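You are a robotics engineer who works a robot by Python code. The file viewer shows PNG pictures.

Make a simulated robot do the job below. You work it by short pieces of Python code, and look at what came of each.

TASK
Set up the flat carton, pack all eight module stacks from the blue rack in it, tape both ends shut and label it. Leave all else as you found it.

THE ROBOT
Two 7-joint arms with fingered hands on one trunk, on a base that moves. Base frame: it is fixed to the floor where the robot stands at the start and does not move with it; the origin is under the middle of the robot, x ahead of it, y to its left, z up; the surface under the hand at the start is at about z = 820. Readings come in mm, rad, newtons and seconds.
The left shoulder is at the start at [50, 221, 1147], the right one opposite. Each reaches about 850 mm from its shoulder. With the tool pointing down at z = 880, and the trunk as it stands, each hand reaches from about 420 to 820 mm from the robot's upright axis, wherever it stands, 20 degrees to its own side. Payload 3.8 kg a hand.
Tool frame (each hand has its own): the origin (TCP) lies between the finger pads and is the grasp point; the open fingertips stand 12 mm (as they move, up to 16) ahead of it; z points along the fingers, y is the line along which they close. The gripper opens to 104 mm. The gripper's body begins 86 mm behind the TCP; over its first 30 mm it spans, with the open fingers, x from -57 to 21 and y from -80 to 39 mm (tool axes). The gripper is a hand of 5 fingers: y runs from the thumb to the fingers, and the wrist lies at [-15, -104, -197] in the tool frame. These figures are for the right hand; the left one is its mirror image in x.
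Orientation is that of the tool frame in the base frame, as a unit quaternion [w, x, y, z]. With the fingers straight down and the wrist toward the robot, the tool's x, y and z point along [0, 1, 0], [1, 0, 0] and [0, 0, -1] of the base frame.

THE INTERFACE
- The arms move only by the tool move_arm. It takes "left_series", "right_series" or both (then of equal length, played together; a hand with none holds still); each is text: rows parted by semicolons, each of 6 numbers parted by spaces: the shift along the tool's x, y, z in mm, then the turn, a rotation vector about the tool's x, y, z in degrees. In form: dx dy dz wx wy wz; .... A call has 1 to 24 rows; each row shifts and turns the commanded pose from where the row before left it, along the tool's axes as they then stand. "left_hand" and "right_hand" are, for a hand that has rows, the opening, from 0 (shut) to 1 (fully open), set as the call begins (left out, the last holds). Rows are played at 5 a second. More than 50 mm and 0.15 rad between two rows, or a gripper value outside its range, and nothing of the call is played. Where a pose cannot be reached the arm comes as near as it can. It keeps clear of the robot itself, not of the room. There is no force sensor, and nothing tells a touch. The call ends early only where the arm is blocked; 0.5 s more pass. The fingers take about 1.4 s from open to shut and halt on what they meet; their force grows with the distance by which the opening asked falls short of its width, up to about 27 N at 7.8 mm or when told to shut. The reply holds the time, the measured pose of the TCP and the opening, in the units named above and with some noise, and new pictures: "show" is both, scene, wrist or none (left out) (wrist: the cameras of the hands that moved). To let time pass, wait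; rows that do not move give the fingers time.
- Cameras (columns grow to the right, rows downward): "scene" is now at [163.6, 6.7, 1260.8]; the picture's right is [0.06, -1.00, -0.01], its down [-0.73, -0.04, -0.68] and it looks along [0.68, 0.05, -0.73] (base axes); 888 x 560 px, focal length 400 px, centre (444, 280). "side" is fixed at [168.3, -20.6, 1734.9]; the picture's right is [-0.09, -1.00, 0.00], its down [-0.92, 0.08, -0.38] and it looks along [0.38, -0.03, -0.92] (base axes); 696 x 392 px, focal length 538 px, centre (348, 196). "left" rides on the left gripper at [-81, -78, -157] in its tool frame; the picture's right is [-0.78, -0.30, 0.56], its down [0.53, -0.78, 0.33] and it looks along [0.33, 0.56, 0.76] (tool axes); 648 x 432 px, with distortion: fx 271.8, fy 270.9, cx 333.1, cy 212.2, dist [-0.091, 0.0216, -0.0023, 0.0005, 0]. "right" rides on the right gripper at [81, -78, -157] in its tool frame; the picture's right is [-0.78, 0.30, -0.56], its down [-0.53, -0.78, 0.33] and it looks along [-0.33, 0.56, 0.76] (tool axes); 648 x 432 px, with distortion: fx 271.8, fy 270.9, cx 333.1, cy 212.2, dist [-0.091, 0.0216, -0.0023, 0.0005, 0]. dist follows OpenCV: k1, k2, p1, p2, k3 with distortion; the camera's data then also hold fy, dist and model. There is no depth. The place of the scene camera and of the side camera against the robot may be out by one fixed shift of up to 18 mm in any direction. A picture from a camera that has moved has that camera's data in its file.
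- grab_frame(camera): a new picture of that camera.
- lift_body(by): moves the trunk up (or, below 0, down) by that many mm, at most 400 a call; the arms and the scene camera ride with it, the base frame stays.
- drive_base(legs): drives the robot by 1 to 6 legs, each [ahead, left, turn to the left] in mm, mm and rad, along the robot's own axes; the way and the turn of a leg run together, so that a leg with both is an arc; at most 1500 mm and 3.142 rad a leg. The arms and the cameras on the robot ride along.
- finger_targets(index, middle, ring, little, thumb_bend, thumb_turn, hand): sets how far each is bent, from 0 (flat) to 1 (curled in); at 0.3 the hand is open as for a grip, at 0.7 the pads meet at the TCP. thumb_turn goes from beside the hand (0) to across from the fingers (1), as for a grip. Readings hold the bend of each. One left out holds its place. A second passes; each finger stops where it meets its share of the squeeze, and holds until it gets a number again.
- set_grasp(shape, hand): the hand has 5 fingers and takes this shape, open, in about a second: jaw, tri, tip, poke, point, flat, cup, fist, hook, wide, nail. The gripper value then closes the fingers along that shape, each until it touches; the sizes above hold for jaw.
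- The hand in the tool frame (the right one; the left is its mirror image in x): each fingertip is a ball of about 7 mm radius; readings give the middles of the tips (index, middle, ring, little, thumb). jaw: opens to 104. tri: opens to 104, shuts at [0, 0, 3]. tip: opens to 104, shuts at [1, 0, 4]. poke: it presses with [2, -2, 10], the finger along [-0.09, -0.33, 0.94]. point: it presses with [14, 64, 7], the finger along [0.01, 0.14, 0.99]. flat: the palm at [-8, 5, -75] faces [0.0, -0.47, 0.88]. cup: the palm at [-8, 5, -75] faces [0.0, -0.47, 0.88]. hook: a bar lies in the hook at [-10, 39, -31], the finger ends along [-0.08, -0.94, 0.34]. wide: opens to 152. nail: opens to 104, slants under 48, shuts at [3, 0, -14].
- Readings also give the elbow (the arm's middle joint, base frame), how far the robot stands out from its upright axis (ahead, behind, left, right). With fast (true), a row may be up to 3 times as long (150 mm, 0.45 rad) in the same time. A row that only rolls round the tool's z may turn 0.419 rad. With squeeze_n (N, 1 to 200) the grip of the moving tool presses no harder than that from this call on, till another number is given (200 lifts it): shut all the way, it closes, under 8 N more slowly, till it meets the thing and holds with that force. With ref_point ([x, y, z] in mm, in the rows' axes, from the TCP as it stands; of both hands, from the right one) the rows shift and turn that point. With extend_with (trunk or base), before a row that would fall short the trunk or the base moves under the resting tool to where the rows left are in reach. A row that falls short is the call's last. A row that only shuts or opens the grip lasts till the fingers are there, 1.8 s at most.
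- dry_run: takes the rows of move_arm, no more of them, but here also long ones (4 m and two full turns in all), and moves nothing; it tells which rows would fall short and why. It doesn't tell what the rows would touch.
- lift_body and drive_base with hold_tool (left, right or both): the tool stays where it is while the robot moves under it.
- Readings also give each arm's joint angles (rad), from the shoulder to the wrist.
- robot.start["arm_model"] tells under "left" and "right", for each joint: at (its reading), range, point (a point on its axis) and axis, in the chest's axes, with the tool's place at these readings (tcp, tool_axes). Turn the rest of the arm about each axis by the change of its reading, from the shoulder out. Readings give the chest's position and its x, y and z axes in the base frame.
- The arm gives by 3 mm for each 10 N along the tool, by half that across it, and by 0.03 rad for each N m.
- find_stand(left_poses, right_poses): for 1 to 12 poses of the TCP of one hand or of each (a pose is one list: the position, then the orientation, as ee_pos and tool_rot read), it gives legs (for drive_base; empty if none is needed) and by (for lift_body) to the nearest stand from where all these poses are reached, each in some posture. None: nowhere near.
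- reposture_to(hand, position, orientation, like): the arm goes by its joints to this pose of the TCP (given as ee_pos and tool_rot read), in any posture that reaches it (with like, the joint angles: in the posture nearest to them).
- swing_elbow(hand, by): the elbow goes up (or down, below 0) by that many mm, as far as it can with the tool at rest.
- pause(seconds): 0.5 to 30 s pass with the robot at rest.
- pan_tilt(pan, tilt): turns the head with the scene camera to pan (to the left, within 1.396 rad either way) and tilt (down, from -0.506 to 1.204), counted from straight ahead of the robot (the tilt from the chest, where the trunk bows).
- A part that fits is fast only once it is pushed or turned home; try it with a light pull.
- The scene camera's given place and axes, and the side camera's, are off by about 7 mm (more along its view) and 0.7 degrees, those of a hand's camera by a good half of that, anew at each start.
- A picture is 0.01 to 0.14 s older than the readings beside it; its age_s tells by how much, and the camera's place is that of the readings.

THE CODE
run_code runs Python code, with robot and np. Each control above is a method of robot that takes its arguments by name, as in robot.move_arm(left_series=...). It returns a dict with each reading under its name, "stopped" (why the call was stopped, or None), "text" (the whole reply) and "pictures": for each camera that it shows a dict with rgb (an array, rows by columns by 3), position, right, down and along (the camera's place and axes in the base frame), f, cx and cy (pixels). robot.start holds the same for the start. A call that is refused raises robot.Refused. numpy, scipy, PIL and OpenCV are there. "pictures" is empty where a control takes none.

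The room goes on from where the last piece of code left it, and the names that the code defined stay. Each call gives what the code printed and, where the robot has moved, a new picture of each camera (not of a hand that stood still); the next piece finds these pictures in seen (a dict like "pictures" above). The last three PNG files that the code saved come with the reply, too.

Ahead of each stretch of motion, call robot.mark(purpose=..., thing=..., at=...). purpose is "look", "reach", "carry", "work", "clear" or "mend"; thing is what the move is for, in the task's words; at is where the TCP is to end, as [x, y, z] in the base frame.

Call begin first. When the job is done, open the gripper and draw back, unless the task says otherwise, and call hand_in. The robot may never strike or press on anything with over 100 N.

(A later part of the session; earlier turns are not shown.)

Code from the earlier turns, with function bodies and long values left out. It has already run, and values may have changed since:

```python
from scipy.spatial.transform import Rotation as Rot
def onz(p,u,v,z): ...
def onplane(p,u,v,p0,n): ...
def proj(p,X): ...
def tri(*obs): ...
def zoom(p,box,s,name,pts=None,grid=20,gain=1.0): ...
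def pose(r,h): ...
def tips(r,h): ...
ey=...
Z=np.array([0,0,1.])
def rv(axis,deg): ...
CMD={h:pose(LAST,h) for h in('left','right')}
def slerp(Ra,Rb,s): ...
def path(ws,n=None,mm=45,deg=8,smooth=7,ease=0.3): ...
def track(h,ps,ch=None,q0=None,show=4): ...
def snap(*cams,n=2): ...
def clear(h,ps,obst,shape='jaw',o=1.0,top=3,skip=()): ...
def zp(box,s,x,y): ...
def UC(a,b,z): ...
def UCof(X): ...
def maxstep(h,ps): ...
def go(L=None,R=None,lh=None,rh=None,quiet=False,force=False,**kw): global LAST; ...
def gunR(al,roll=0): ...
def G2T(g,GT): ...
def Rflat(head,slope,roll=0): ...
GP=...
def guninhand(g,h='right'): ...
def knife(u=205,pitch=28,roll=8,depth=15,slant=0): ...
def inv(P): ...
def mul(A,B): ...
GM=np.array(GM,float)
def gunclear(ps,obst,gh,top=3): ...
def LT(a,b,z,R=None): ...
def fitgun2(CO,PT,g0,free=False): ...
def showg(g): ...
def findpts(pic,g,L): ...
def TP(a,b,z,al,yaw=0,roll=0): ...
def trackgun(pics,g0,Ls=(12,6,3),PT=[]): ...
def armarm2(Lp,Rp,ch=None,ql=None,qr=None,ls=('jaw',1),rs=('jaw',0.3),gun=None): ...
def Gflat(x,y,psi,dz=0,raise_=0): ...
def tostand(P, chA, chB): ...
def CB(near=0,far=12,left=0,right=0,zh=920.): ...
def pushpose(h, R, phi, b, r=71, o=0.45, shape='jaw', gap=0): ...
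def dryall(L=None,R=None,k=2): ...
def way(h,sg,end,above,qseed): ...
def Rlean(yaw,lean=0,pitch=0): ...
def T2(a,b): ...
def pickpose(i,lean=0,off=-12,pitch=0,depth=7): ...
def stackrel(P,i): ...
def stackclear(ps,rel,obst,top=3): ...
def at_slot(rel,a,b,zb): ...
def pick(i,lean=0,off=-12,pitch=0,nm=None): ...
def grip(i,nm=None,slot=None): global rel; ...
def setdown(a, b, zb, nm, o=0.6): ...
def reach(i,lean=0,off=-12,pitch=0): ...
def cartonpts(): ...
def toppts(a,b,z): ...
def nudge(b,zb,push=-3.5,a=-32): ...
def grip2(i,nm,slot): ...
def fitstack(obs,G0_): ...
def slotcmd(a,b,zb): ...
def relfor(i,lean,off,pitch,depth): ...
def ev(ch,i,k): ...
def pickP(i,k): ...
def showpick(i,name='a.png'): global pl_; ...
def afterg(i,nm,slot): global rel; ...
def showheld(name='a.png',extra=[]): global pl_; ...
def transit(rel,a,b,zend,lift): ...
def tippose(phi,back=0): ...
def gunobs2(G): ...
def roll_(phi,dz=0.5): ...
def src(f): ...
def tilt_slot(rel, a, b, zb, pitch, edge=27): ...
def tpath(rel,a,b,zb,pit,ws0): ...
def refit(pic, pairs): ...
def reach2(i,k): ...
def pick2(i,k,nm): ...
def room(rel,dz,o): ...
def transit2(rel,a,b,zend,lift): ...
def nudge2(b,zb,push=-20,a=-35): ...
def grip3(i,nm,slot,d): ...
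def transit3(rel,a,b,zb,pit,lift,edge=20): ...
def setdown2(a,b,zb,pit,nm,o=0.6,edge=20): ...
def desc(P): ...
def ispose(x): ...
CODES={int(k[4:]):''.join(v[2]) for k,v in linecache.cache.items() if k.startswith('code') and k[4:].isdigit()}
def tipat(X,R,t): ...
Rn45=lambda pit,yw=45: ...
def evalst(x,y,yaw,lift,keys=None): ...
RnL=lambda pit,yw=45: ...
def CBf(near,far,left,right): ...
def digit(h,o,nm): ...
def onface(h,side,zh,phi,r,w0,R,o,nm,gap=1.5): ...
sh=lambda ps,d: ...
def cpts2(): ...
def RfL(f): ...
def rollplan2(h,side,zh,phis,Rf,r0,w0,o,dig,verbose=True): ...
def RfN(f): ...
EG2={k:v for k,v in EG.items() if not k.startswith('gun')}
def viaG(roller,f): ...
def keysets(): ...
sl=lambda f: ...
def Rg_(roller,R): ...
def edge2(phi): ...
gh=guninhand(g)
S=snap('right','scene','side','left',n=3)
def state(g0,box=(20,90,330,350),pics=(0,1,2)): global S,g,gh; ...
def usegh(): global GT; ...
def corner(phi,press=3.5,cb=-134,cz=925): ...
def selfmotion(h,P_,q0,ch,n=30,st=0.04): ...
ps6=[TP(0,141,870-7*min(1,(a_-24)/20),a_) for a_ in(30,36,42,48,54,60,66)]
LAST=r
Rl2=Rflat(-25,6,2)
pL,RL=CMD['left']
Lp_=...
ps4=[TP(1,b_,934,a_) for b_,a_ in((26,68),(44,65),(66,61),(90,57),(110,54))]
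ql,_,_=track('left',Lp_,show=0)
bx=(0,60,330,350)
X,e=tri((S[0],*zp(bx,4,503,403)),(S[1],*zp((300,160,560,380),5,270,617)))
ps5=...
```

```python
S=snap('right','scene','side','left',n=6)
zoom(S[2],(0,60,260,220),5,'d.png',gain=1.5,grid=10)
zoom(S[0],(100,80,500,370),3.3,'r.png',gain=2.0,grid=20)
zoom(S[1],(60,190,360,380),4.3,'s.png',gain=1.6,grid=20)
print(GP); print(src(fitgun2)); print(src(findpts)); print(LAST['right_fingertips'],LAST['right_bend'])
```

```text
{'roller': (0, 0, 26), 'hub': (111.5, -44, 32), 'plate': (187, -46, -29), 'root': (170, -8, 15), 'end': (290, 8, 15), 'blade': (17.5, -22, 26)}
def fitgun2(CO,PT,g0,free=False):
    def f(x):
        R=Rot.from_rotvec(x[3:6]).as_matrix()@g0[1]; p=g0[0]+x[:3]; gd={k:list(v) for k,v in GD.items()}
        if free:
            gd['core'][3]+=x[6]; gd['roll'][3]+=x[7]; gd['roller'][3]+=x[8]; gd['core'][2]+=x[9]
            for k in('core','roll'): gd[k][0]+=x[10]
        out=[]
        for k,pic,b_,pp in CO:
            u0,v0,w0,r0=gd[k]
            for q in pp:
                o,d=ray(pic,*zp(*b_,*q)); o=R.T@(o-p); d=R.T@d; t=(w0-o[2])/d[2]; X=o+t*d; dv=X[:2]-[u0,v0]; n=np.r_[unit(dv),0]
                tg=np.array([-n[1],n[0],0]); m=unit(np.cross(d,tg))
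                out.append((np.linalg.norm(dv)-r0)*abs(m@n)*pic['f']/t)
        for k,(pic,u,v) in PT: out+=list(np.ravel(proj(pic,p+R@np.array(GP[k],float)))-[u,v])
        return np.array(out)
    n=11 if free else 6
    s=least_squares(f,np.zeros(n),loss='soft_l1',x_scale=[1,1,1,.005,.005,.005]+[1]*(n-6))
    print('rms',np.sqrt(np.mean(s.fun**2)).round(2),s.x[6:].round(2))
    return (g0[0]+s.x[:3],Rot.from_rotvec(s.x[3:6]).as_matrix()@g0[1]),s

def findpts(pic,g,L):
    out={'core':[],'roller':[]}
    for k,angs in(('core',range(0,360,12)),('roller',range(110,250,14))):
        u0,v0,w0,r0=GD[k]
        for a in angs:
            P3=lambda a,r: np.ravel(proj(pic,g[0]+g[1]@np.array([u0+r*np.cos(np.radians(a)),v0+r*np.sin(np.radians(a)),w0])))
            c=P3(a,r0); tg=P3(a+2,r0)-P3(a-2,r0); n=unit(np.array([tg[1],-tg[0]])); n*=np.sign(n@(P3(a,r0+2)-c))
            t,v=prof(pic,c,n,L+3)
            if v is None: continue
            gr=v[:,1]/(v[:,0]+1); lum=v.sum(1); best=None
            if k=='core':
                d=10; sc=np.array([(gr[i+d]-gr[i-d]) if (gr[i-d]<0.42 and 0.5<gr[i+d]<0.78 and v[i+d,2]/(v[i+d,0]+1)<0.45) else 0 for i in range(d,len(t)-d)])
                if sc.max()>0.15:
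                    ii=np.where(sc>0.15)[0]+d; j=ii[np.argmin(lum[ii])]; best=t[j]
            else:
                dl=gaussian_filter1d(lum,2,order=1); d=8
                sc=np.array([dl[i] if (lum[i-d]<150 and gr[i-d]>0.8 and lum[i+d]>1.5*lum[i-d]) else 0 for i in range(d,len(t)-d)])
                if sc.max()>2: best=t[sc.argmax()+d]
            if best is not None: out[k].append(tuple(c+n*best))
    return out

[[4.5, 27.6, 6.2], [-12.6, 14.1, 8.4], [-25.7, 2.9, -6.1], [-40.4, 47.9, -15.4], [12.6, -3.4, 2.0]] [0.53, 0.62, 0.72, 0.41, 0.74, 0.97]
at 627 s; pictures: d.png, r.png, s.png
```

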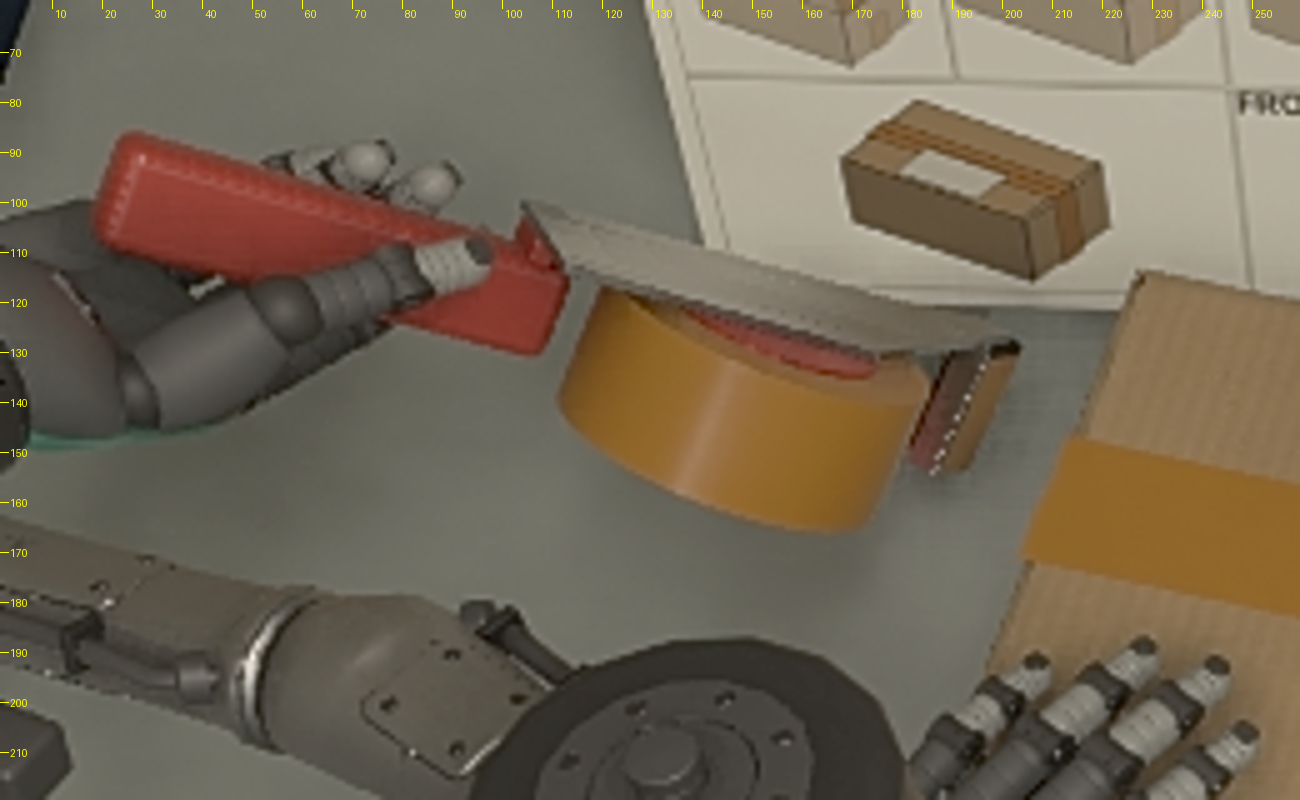

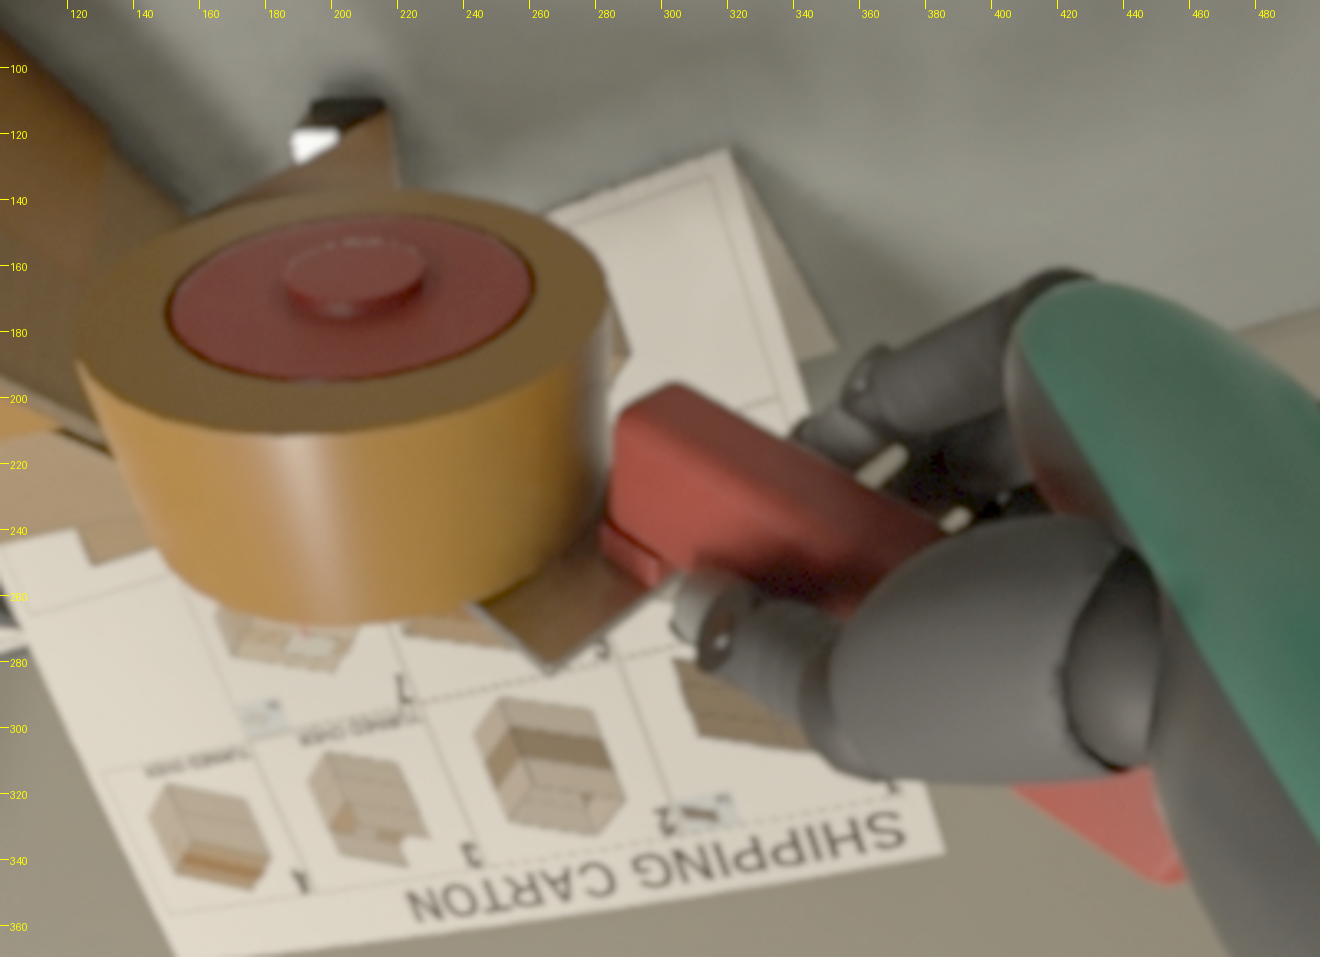

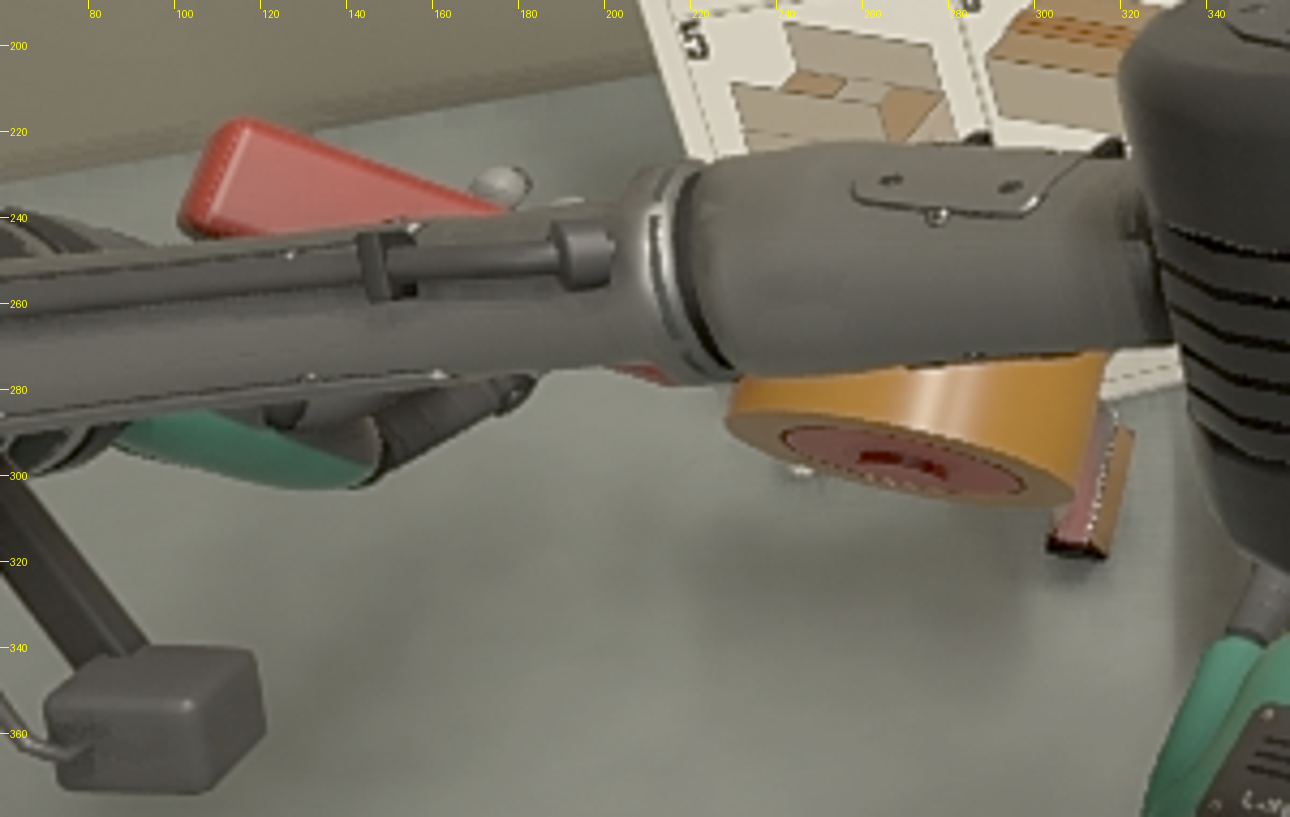

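```python
bR=((100,80,500,370),3.3); bD=((0,60,260,220),5); bS=((60,190,360,380),4.3)
PT=[('hub',(S[0],*zp(*bR,355,268))),('hub',(S[1],*zp(*bS,903,470))),('roller',(S[0],*zp(*bR,348,103))),('roller',(S[1],*zp(*bS,1078,553))),('plate',(S[0],*zp(*bR,550,670))),('plate',(S[2],*zp(*bD,525,203)))]
for k in('hub','roller','plate'):
    X,e=tri(*[p[1] for p in PT if p[0]==k]); print(k,UCof(X).round(1),e)
g0=(UC(20,180,840),rv(ey,30)@gunR(45))
g,s=fitgun2([],PT,g0); showg(g)
g=trackgun([S[0]],g,Ls=(6,4,3),PT=PT*3)
gh=guninhand(g); print(inv(gh))
P3=lambda u,v,w: g[0]+g[1]@np.array([u,v,w],float)
print(GM.round().tolist())
A=g[0]+GM[:,:3]@g[1].T; print('lowest',np.sort(A[:,2]-GM[:,3])[:5])
zoom(S[2],*bD,'d.png',gain=1.5,pts=proj(S[2],list(A)))
zoom(S[0],*bR,'r.png',gain=2.0,pts=proj(S[0],list(A)))
print('tips in gun',[((t-g[0])@g[1]).round(1) for t in tips(LAST,'right')])
```

```text
hub [-21.4 244.5 930.2] [0.3, 0.3]
roller [ 31.3 212.3 824.9] [0.9, 0.9]
plate [  10.2  276.3 1021.8] [8.5, 8.5]
rms 3.48 []
roller [ 53.7 205.4 837.1] u,v,w in carton axes [[-0.235, 0.574, 0.784], [0.468, 0.774, -0.427], [-0.852, 0.267, -0.451]] alpha 53.8
rms 2.74 []
rms 2.66 []
rms 2.64 []
[('core', 30), ('roller', 10)]
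roller [ 53.1 205.4 839.3] u,v,w in carton axes [[-0.257, 0.582, 0.771], [0.494, 0.765, -0.413], [-0.831, 0.275, -0.484]] alpha 53.0
(array([212.1, -13.1, -15.7]), array([[-0.6, -0.5, -0.6],
       [-0.6,  0.8, -0.1],
       [ 0.5,  0.3, -0.8]]))
[[0.0, 0.0, -18.0, 11.0], [0.0, 0.0, -6.0, 11.0], [0.0, 0.0, 6.0, 11.0], [0.0, 0.0, 18.0, 11.0], [14.0, -20.0, -22.0, 5.0], [14.0, -20.0, 0.0, 5.0], [14.0, -20.0, 22.0, 5.0], [151.0, -44.0, -15.0, 13.0], [151.0, -44.0, 0.0, 13.0], [151.0, -44.0, 15.0, 13.0], [148.0, -29.0, -15.0, 13.0], [148.0, -29.0, 0.0, 13.0], [148.0, -29.0, 15.0, 13.0], [141.0, -16.0, -15.0, 13.0], [141.0, -16.0, 0.0, 13.0], [141.0, -16.0, 15.0, 13.0], [130.0, -7.0, -15.0, 13.0], [130.0, -7.0, 0.0, 13.0], [130.0, -7.0, 15.0, 13.0], [115.0, -2.0, -15.0, 13.0], [115.0, -2.0, 0.0, 13.0], [115.0, -2.0, 15.0, 13.0], [101.0, -2.0, -15.0, 13.0], [101.0, -2.0, 0.0, 13.0], [101.0, -2.0, 15.0, 13.0], [87.0, -7.0, -15.0, 13.0], [87.0, -7.0, 0.0, 13.0], [87.0, -7.0, 15.0, 13.0], [75.0, -16.0, -15.0, 13.0], [75.0, -16.0, 0.0, 13.0], [75.0, -16.0, 15.0, 13.0], [68.0, -29.0, -15.0, 13.0], [68.0, -29.0, 0.0, 13.0], [68.0, -29.0, 15.0, 13.0], [65.0, -44.0, -15.0, 13.0], [65.0, -44.0, 0.0, 13.0], [65.0, -44.0, 15.0, 13.0], [68.0, -59.0, -15.0, 13.0], [68.0, -59.0, 0.0, 13.0], [68.0, -59.0, 15.0, 13.0], [75.0, -72.0, -15.0, 13.0], [75.0, -72.0, 0.0, 13.0], [75.0, -72.0, 15.0, 13.0], [86.0, -81.0, -15.0, 13.0], [86.0, -81.0, 0.0, 13.0], [86.0, -81.0, 15.0, 13.0], [101.0, -86.0, -15.0, 13.0], [101.0, -86.0, 0.0, 13.0], [101.0, -86.0, 15.0, 13.0], [115.0, -86.0, -15.0, 13.0], [115.0, -86.0, 0.0, 13.0], [115.0, -86.0, 15.0, 13.0], [130.0, -81.0, -15.0, 13.0], [130.0, -81.0, 0.0, 13.0], [130.0, -81.0, 15.0, 13.0], [141.0, -72.0, -15.0, 13.0], [141.0, -72.0, 0.0, 13.0], [141.0, -72.0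, 15.0, 13.0], [148.0, -59.0, -15.0, 13.0], [148.0, -59.0, 0.0, 13.0], [148.0, -59.0, 15.0, 13.0], [20.0, 4.0, -28.0, 4.0], [20.0, -20.0, -28.0, 4.0], [40.0, 4.0, -28.0, 4.0], [40.0, -20.0, -28.0, 4.0], [60.0, 4.0, -28.0, 4.0], [60.0, -20.0, -28.0, 4.0], [80.0, 4.0, -28.0, 4.0], [80.0, -20.0, -28.0, 4.0], [80.0, -44.0, -28.0, 4.0], [100.0, 4.0, -28.0, 4.0], [100.0, -20.0, -28.0, 4.0], [100.0, -44.0, -28.0, 4.0], [120.0, 4.0, -28.0, 4.0], [120.0, -20.0, -28.0, 4.0], [120.0, -44.0, -28.0, 4.0], [140.0, 4.0, -28.0, 4.0], [140.0, -20.0, -28.0, 4.0], [140.0, -44.0, -28.0, 4.0], [160.0, 4.0, -28.0, 4.0], [160.0, -20.0, -28.0, 4.0], [160.0, -44.0, -28.0, 4.0], [180.0, 4.0, -28.0, 4.0], [180.0, -20.0, -28.0, 4.0], [180.0, -44.0, -28.0, 4.0], [180.0, -7.0, 0.0, 17.0], [200.0, -4.0, 0.0, 17.0], [220.0, -1.0, 0.0, 17.0], [240.0, 1.0, 0.0, 17.0], [260.0, 4.0, 0.0, 17.0], [280.0, 7.0, 0.0, 17.0]]
lowest [819.6 825.4 831.2 837.  842.7]
tips in gun [array([192.2,   6.5,  -9.4]), array([208. ,   5.1, -24.5]), array([230.5,   4.3, -23.6]), array([223.7,  50.1, -10. ]), array([204.7, -23.2, -11.6])]
at 627 s; pictures: d.png, r.png
```

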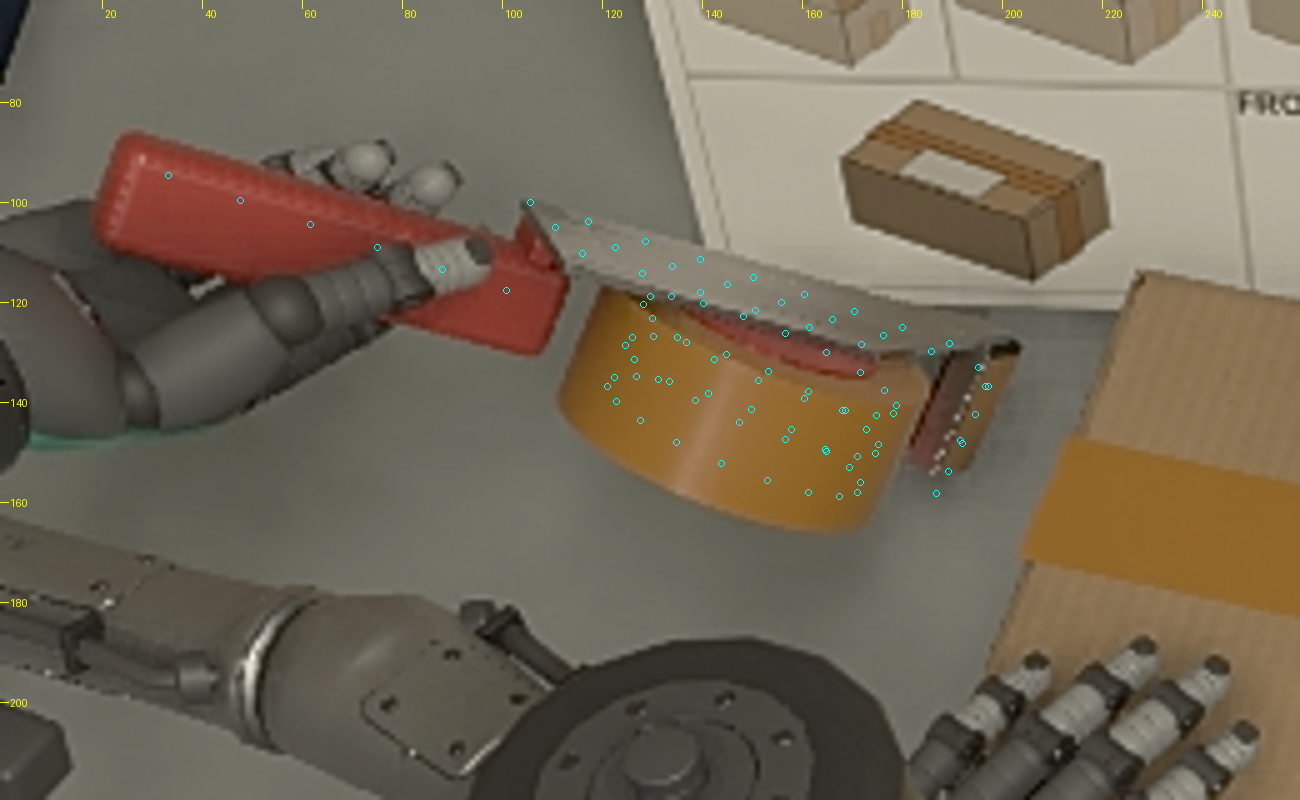

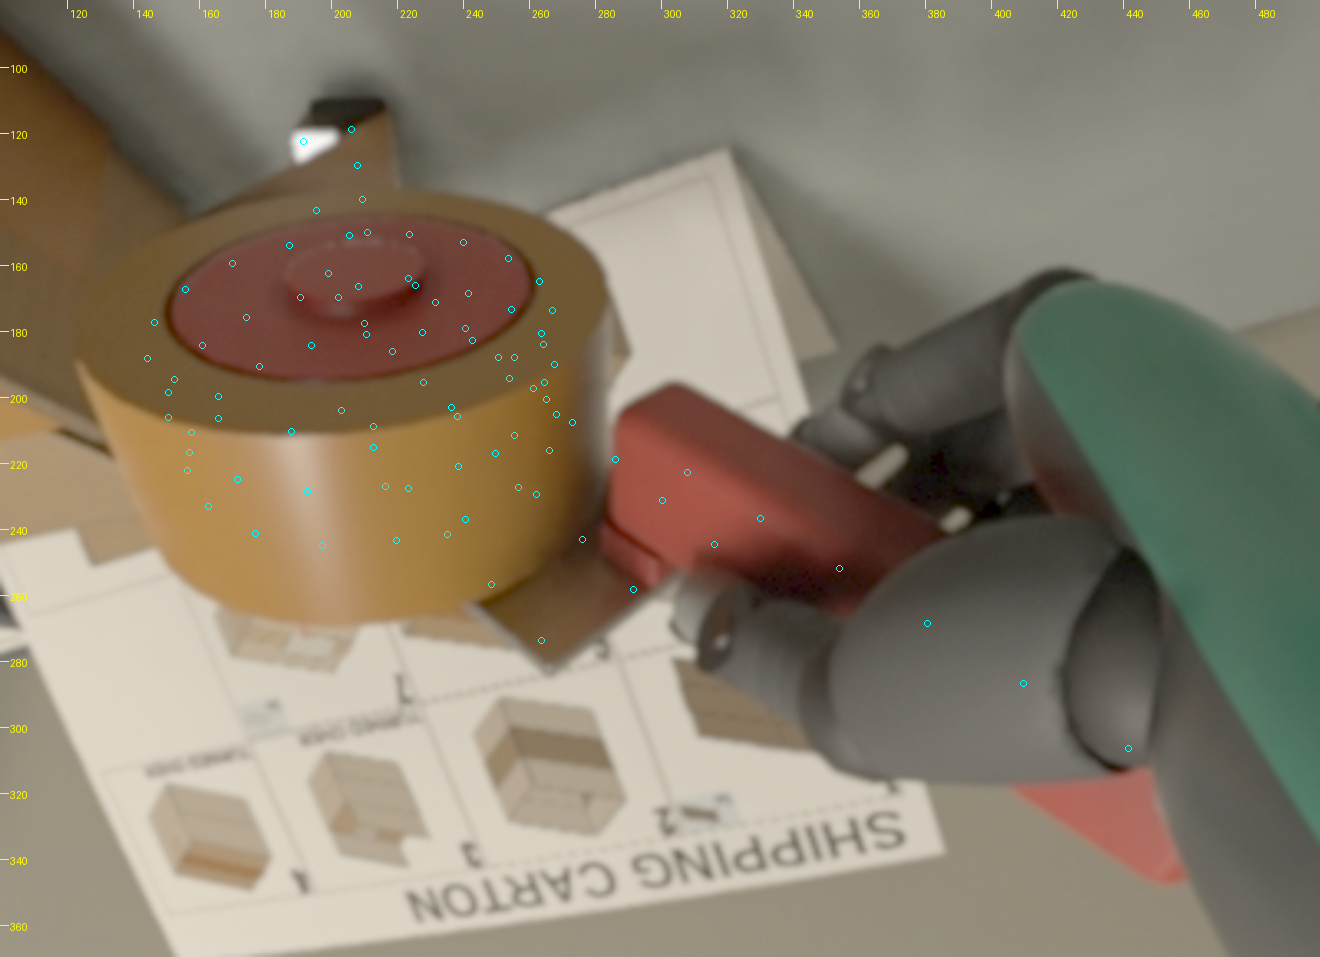

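```python
g_slip=g; gh_slip=gh
def lowest(G): A=G[0]+GM[:,:3]@G[1].T; return (A[:,2]-GM[:,3]).min()
Gt=(UC(15,250,833),gunR(92))
Gs=[]
n=8
for i in range(1,n+1):
    f=i/n; G=(g[0]+(Gt[0]-g[0])*f,slerp(g[1],Gt[1],f)); G=(G[0]+Z*(820.3-lowest(G)),G[1]); Gs.append(G)
d0=mul(inv(pose(LAST,'right')),CMD['right'])
ps=[mul(G,inv(gh)) for G in Gs]
print(maxstep('right',ps),track('right',ps,show=1)[1:])
OB={**EG2,**CBf(-90,-90,-90,-90)}
gunclear(ps,OB,gh,5); clear('right',ps,OB,'jaw',0.3,3); armarm2([CMD['left']],ps,ls=('flat',1),gun=gh); dryall(R=ps,k=1)
print(EG2.keys())
```

```text
right 0 [ 651.5  351.7 1025.3] [1.35, 0.13, -1.41, 1.23, 0.39, -1.74, -0.72] e 0 0 elb [ 385.  166. 1154.] wr [ 510.  471. 1151.]
right 1 [ 648.4  341.3 1032.6] [1.35, 0.24, -1.36, 1.39, 0.44, -1.72, -0.72] e 0 0 elb [ 389.  133. 1154.] wr [ 504.  441. 1172.]
right 2 [ 646.4  330.2 1038.4] [1.33, 0.34, -1.31, 1.52, 0.5, -1.67, -0.73] e 0 0 elb [ 388.  102. 1154.] wr [ 501.  410. 1189.]
right 3 [ 645.7  318.8 1042.6] [1.32, 0.44, -1.26, 1.62, 0.56, -1.61, -0.76] e 0 0 elb [ 385.   73. 1153.] wr [ 500.  377. 1203.]
right 4 [ 646.   307.  1045.1] [1.29, 0.54, -1.21, 1.7, 0.64, -1.53, -0.79] e 0 0 elb [ 378.   44. 1152.] wr [ 502.  343. 1213.]
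right 5 [ 647.4  295.3 1046. ] [1.26, 0.63, -1.15, 1.75, 0.72, -1.44, -0.83] e 0 0 elb [ 369.   18. 1150.] wr [ 507.  309. 1220.]
right 6 [ 649.9  283.7 1045.2] [1.23, 0.72, -1.1, 1.78, 0.82, -1.34, -0.89] e 0 0 elb [ 358.   -6. 1149.] wr [ 514.  274. 1222.]
right 7 [ 653.3  272.4 1042.8] [1.19, 0.79, -1.04, 1.79, 0.93, -1.23, -0.97] e 0 0 elb [ 346.  -27. 1147.] wr [ 523.  241. 1222.]
(np.float64(15.4), np.float64(6.1)) (np.float64(0.002197664363806309), np.float64(0.2631418444149165))
gun clear: [((0, 3, 0), 'table'), ((16, 46, 7), 'leftF'), ((16, 46, 7), 'leftW'), ((19, 47, 7), 'farF'), ((19, 48, 7), 'nearF')]
right clear: [((142, 'thumb', 7), 'farF'), ((143, 'thumb', 7), 'leftF'), ((143, 'thumb', 7), 'leftW')]
arm-arm (60, 'lit', 'gun', 6)
every row is in reach
dict_keys(['table', 'table2', 'sign', 'disp', 'rack', 'label'])
at 627 s; pictures: scene, side
```

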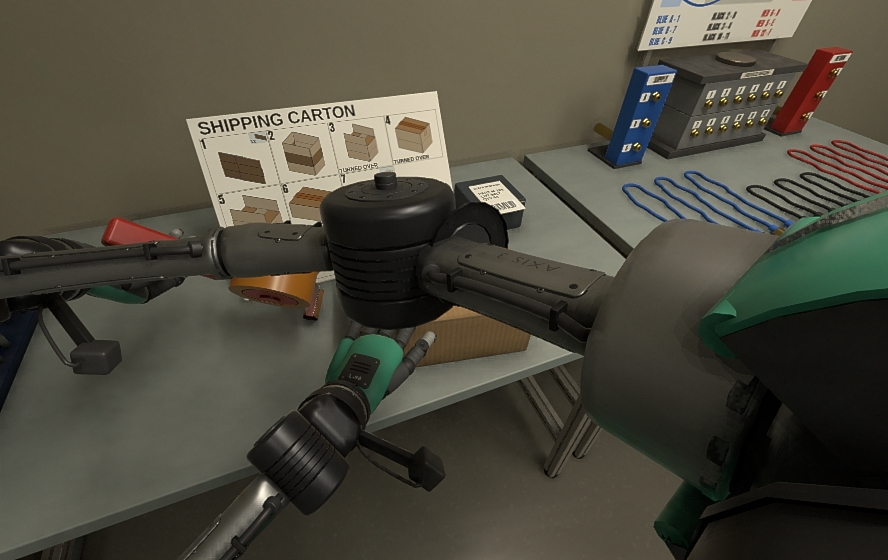

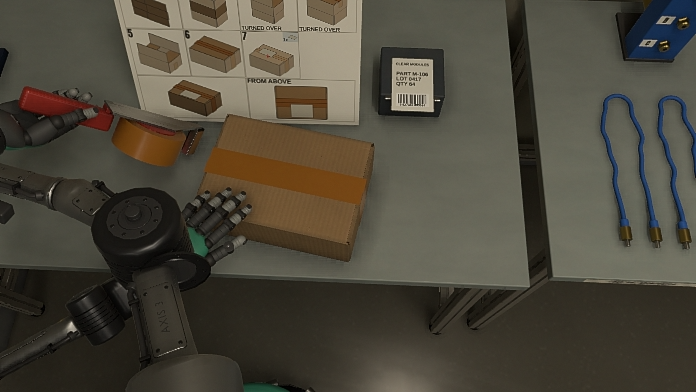

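```python
Gt=(UC(10,280,833),gunR(88))
Gs=[]
n=7
for i in range(1,n+1):
    f=i/n; G=(g[0]+(Gt[0]-g[0])*f,slerp(g[1],Gt[1],f)); G=(G[0]+Z*(820.3-lowest(G)),G[1]); Gs.append(G)
ps=[mul(G,inv(gh)) for G in Gs]
print(maxstep('right',ps)); gunclear(ps,OB,gh,6)
robot.mark(purpose='mend',thing='tape gun: upright again in the grip',at=ps[-1][0].round().tolist())
go(R=ps,quiet=True)
S=snap('right','scene','side','left',n=4)
print(LAST['right_fingertips'],LAST['right_bend'])
g=trackgun([S[0]],mul(pose(LAST,'right'),gh),Ls=(20,10,5,3)); print(inv(guninhand(g)), lowest(g))
A=g[0]+GM[:,:3]@g[1].T
zoom(S[0],(60,80,500,370),3,'r.png',gain=2.0,pts=proj(S[0],list(A)))
zoom(S[1],(100,100,460,380),3.5,'s.png',gain=1.5,pts=proj(S[1],list(A)))
```

```text
(np.float64(12.8), np.float64(6.6))
gun clear: [((0, 3, 0), 'table'), ((43, 0, 0), 'sign'), ((47, 40, 0), 'leftF'), ((47, 40, 0), 'leftW'), ((51, 40, 0), 'farF'), ((52, 40, 0), 'nearF')]
[[5.1, 23.9, 5.7], [-13.3, 9.4, 7.2], [-25.5, -1.2, -8.4], [-40.4, 47.9, -15.4], [4.4, -8.0, 3.0]] [0.56, 0.65, 0.74, 0.41, 0.71, 1.0]
numpy/_core/fromnumeric.py:3860: RuntimeWarning: Mean of empty slice.
  return _methods._mean(a, axis=axis, dtype=dtype,
numpy/_core/_methods.py:144: RuntimeWarning: invalid value encountered in scalar divide
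  ret = ret.dtype.type(ret / rcount)
rms nan []
rms nan []
rms nan []
rms nan []
[]
roller [ 10.7 280.8 831.5] u,v,w in carton axes [[-0.001, 0.034, 0.999], [-0.001, 0.999, -0.034], [-1.0, -0.001, -0.001]] alpha 88.1
(array([212.1, -13.1, -15.7]), array([[-0.6, -0.5, -0.6],
       [-0.6,  0.8, -0.1],
       [ 0.5,  0.3, -0.8]])) 820.5208557833631
at 629 s; pictures: scene, right, left, side, r.png, s.png
```

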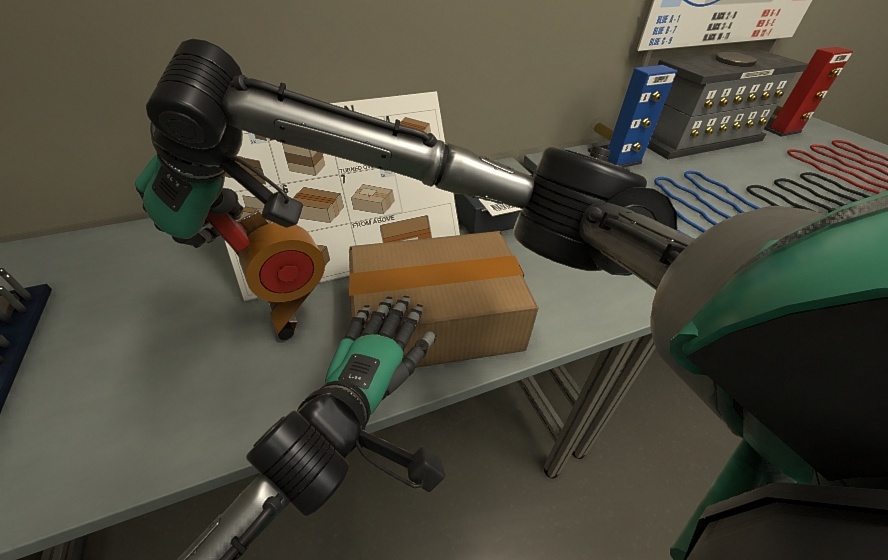

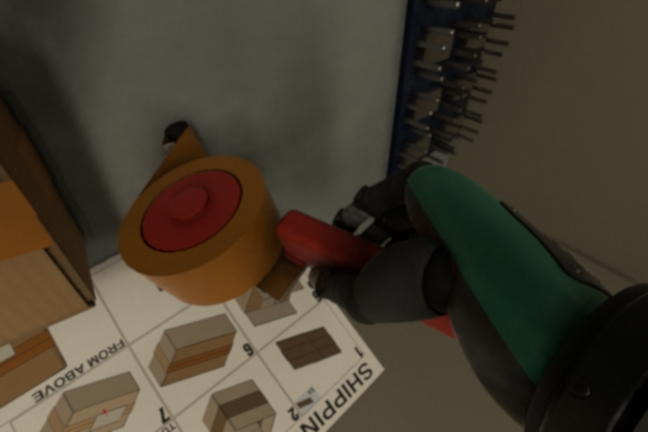

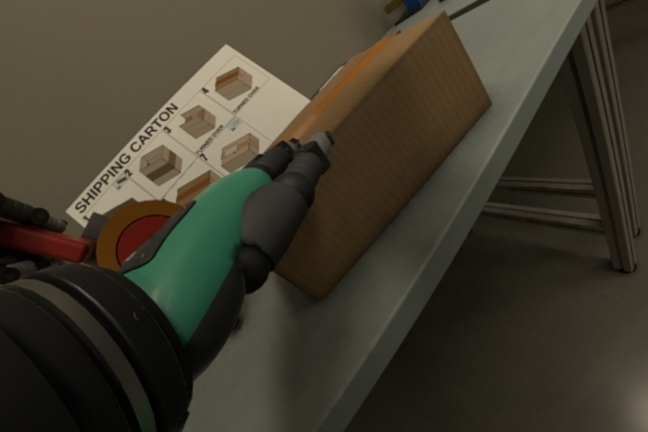

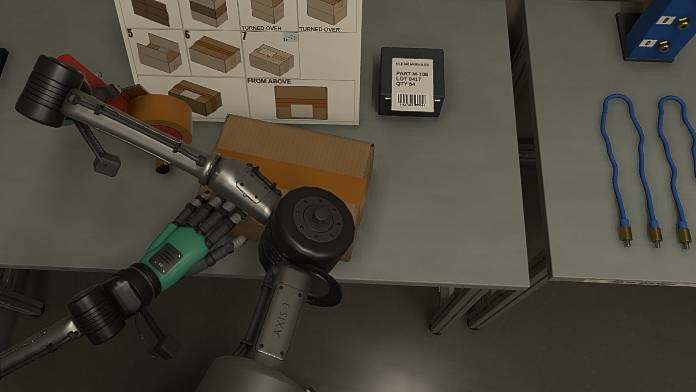

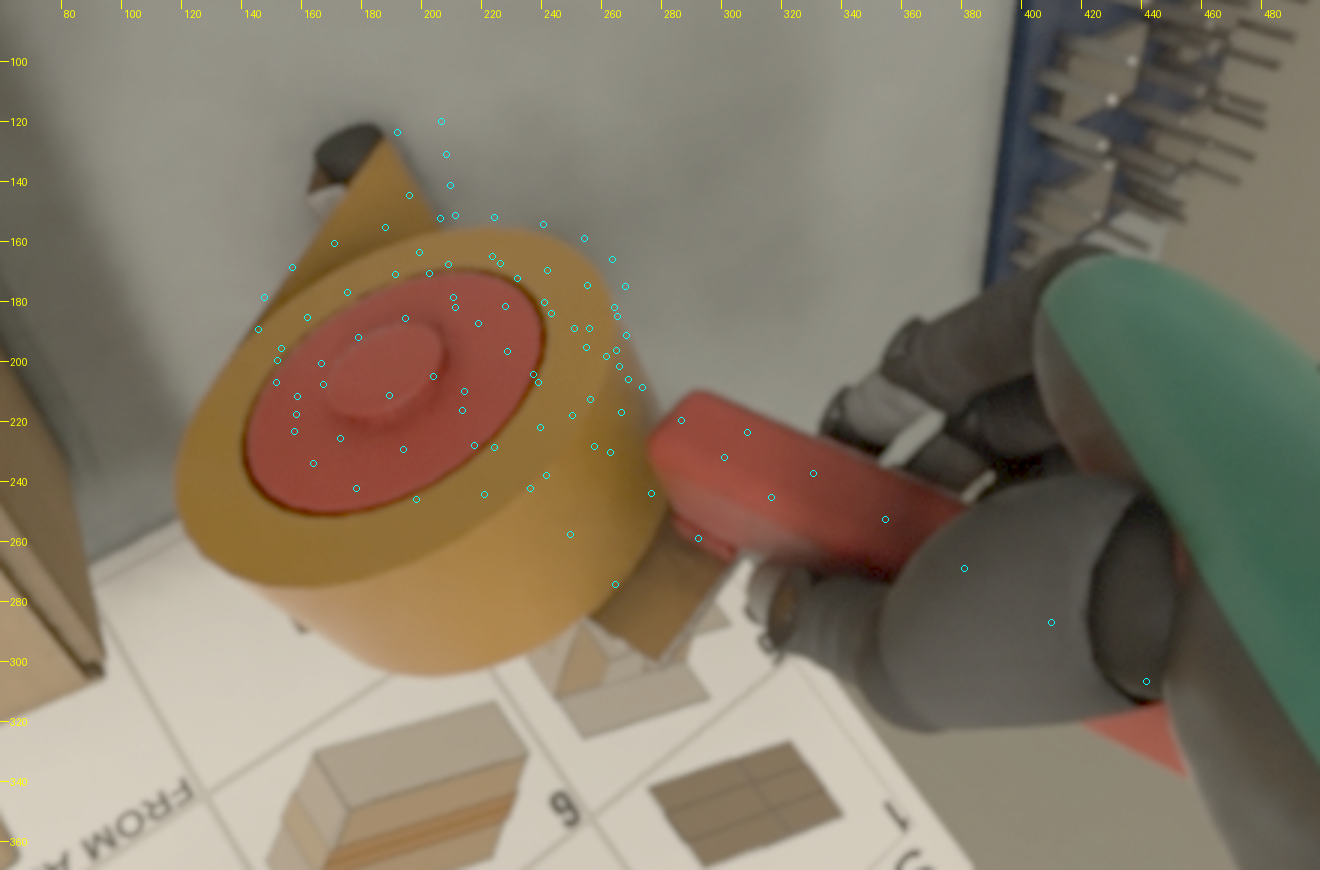

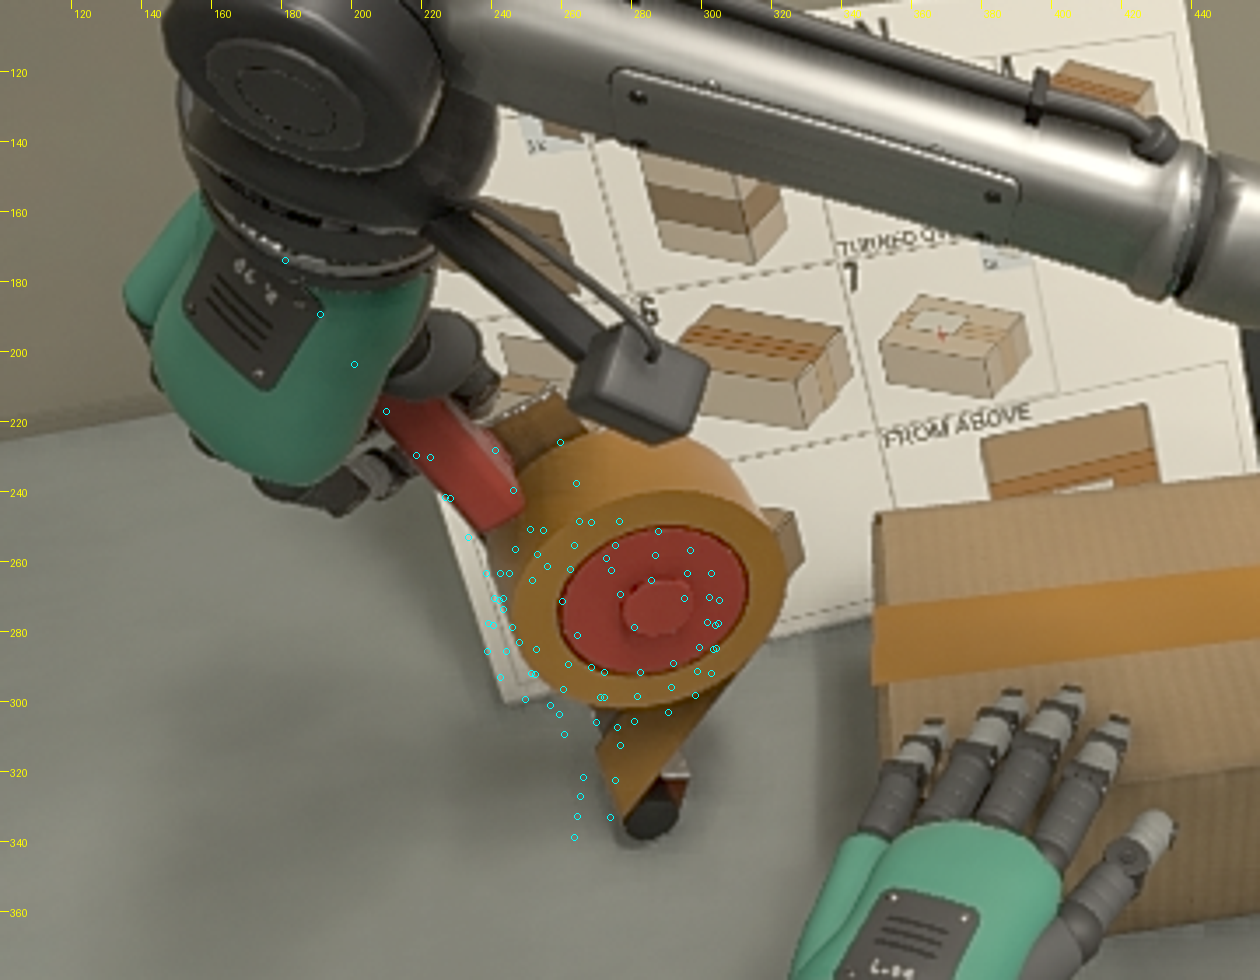

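```python
bR=((60,80,500,370),3); bS=((100,100,460,380),3.5)
PT=[('hub',(S[0],*zp(*bR,385,370))),('hub',(S[1],*zp(*bS,658,607))),('roller',(S[0],*zp(*bR,348,148))),('roller',(S[1],*zp(*bS,652,815))),('plate',(S[0],*zp(*bR,657,658))),('plate',(S[1],*zp(*bS,555,395)))]
g,s=fitgun2([],PT,g); g=trackgun([S[0],S[1]],g,Ls=(8,4,3),PT=PT[:4])
gh=guninhand(g); print(inv(gh)[0],inv(gh)[1].round(2).tolist(),lowest(g))
gh_good=inv((np.array([200.3,-7.9,-9.]),Rot.from_matrix(np.array([[-0.8,-0.03,-0.6],[0.14,0.96,-0.23],[0.58,-0.27,-0.77]])).as_matrix()))
def dev(gh): return np.degrees(Rot.from_matrix(gh_good[1].T@gh[1]).as_rotvec()).round(1)
print('deviation about u,v,w: slip',dev(gh_slip),'now',dev(gh))
print('tips in gun',[((t-g[0])@g[1]).round(1) for t in tips(LAST,'right')])
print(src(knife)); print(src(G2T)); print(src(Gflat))
for n in range(234,243): print('#',n); print(CODES[n][:1100])
```

```text
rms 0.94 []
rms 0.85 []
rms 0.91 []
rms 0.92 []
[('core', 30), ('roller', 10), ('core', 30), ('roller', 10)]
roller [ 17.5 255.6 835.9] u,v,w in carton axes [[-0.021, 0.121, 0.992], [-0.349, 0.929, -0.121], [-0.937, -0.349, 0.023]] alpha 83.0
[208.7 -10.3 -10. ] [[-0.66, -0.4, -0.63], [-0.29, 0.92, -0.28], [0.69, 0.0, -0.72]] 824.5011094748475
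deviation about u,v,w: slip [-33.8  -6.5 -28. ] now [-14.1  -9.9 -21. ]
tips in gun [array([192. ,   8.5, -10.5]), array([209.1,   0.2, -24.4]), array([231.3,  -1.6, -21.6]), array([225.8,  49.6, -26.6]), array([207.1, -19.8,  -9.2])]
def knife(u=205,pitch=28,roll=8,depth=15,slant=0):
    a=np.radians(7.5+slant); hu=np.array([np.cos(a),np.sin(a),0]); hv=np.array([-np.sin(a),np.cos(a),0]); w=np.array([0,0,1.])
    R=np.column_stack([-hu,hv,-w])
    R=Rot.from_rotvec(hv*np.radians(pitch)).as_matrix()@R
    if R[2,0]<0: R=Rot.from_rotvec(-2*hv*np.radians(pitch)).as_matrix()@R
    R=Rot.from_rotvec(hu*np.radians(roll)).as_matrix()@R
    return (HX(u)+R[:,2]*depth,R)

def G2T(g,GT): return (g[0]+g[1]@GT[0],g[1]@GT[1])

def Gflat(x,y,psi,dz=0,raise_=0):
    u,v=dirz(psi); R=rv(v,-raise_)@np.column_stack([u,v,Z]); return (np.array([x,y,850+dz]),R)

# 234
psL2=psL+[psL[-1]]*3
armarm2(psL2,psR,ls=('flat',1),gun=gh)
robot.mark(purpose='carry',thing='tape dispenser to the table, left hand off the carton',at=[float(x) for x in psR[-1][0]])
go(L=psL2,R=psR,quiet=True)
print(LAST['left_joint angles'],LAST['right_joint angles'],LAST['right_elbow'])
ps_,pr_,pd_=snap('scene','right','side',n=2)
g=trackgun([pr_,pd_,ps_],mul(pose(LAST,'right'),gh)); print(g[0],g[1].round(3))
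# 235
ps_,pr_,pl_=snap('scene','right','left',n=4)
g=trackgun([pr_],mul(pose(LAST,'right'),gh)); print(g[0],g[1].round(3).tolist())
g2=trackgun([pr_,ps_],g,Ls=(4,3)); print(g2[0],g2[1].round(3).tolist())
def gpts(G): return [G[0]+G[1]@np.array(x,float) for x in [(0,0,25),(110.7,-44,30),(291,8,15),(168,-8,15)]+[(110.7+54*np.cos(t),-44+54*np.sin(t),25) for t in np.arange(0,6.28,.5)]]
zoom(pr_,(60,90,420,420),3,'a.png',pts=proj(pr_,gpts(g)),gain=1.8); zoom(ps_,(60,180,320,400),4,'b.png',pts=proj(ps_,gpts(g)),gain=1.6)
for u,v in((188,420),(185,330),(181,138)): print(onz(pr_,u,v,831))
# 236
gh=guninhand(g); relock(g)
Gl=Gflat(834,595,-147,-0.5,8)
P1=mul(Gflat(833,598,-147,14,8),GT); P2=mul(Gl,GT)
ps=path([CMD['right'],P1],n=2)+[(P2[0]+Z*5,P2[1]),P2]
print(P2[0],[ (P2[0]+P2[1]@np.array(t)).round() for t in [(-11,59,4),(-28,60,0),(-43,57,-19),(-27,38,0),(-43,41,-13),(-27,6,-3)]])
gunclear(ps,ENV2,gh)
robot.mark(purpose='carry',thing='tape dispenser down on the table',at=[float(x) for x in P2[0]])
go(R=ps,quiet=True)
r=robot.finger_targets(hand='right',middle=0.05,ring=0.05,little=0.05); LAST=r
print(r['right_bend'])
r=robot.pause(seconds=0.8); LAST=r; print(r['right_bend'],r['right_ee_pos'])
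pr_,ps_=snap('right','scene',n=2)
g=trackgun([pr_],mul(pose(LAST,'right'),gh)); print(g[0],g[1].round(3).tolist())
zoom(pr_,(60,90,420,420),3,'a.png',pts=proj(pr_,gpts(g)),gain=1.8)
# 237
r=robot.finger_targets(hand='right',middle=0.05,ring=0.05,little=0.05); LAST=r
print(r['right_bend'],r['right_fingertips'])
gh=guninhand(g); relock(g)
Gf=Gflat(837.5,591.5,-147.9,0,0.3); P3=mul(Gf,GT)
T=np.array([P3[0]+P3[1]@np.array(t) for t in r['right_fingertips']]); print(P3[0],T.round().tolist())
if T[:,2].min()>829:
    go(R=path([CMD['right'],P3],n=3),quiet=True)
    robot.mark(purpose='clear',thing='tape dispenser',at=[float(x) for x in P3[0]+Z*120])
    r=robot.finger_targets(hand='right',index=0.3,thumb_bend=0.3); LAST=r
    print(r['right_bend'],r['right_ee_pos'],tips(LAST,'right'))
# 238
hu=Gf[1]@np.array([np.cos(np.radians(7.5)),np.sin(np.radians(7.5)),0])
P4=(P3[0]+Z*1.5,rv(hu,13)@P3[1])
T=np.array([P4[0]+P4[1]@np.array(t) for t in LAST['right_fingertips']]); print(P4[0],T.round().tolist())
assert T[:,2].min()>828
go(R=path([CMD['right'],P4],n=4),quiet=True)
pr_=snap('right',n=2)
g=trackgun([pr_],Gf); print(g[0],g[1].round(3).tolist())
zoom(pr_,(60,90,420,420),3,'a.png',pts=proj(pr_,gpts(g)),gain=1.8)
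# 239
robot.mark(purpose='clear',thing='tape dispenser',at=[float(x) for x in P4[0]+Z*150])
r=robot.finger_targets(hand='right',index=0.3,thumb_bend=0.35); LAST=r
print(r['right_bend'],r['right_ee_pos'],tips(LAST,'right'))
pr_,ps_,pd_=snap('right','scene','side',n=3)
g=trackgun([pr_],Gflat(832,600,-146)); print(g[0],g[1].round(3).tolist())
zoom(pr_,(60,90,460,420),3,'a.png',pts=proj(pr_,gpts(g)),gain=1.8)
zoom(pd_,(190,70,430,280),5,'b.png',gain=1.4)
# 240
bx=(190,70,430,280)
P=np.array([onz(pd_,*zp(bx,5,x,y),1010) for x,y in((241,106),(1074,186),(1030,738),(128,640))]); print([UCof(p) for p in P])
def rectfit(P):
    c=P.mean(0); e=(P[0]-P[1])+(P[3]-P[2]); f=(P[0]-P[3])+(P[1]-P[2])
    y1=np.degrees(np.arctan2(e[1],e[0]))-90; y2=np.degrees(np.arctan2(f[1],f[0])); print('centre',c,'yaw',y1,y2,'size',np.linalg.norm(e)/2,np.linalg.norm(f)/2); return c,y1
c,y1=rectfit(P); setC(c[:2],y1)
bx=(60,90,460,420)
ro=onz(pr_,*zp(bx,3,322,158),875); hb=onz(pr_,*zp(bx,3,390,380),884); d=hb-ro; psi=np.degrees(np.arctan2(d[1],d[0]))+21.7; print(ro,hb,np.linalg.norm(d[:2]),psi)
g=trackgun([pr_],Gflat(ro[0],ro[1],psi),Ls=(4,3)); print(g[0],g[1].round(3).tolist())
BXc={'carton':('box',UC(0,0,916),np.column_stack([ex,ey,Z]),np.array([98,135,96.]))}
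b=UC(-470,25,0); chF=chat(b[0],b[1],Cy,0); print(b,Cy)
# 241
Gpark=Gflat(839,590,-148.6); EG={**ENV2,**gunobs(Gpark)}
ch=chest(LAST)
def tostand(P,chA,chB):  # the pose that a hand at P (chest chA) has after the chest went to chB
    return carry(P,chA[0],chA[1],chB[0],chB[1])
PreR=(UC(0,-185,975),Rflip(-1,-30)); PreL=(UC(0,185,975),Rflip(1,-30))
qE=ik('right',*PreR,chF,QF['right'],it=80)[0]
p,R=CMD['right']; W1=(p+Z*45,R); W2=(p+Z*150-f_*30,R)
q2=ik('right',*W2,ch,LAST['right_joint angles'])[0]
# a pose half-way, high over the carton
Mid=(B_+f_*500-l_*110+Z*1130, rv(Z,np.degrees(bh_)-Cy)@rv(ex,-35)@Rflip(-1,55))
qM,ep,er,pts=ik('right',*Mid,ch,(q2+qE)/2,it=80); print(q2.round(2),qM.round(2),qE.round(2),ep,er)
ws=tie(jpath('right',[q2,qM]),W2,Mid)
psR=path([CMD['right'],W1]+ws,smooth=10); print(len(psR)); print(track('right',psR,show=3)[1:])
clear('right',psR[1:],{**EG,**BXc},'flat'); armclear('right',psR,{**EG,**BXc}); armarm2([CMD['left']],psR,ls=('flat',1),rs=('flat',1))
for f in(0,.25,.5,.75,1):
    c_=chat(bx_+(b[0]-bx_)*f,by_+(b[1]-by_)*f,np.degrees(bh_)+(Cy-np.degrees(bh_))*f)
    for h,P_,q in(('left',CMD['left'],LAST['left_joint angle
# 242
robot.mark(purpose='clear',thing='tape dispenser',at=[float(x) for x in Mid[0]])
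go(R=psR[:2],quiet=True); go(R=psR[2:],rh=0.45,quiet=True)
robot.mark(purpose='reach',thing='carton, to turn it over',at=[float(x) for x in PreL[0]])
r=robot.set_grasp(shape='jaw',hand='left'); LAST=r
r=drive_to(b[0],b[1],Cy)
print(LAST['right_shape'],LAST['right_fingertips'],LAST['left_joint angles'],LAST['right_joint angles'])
at 629 s; pictures: none, as the robot has not moved
```

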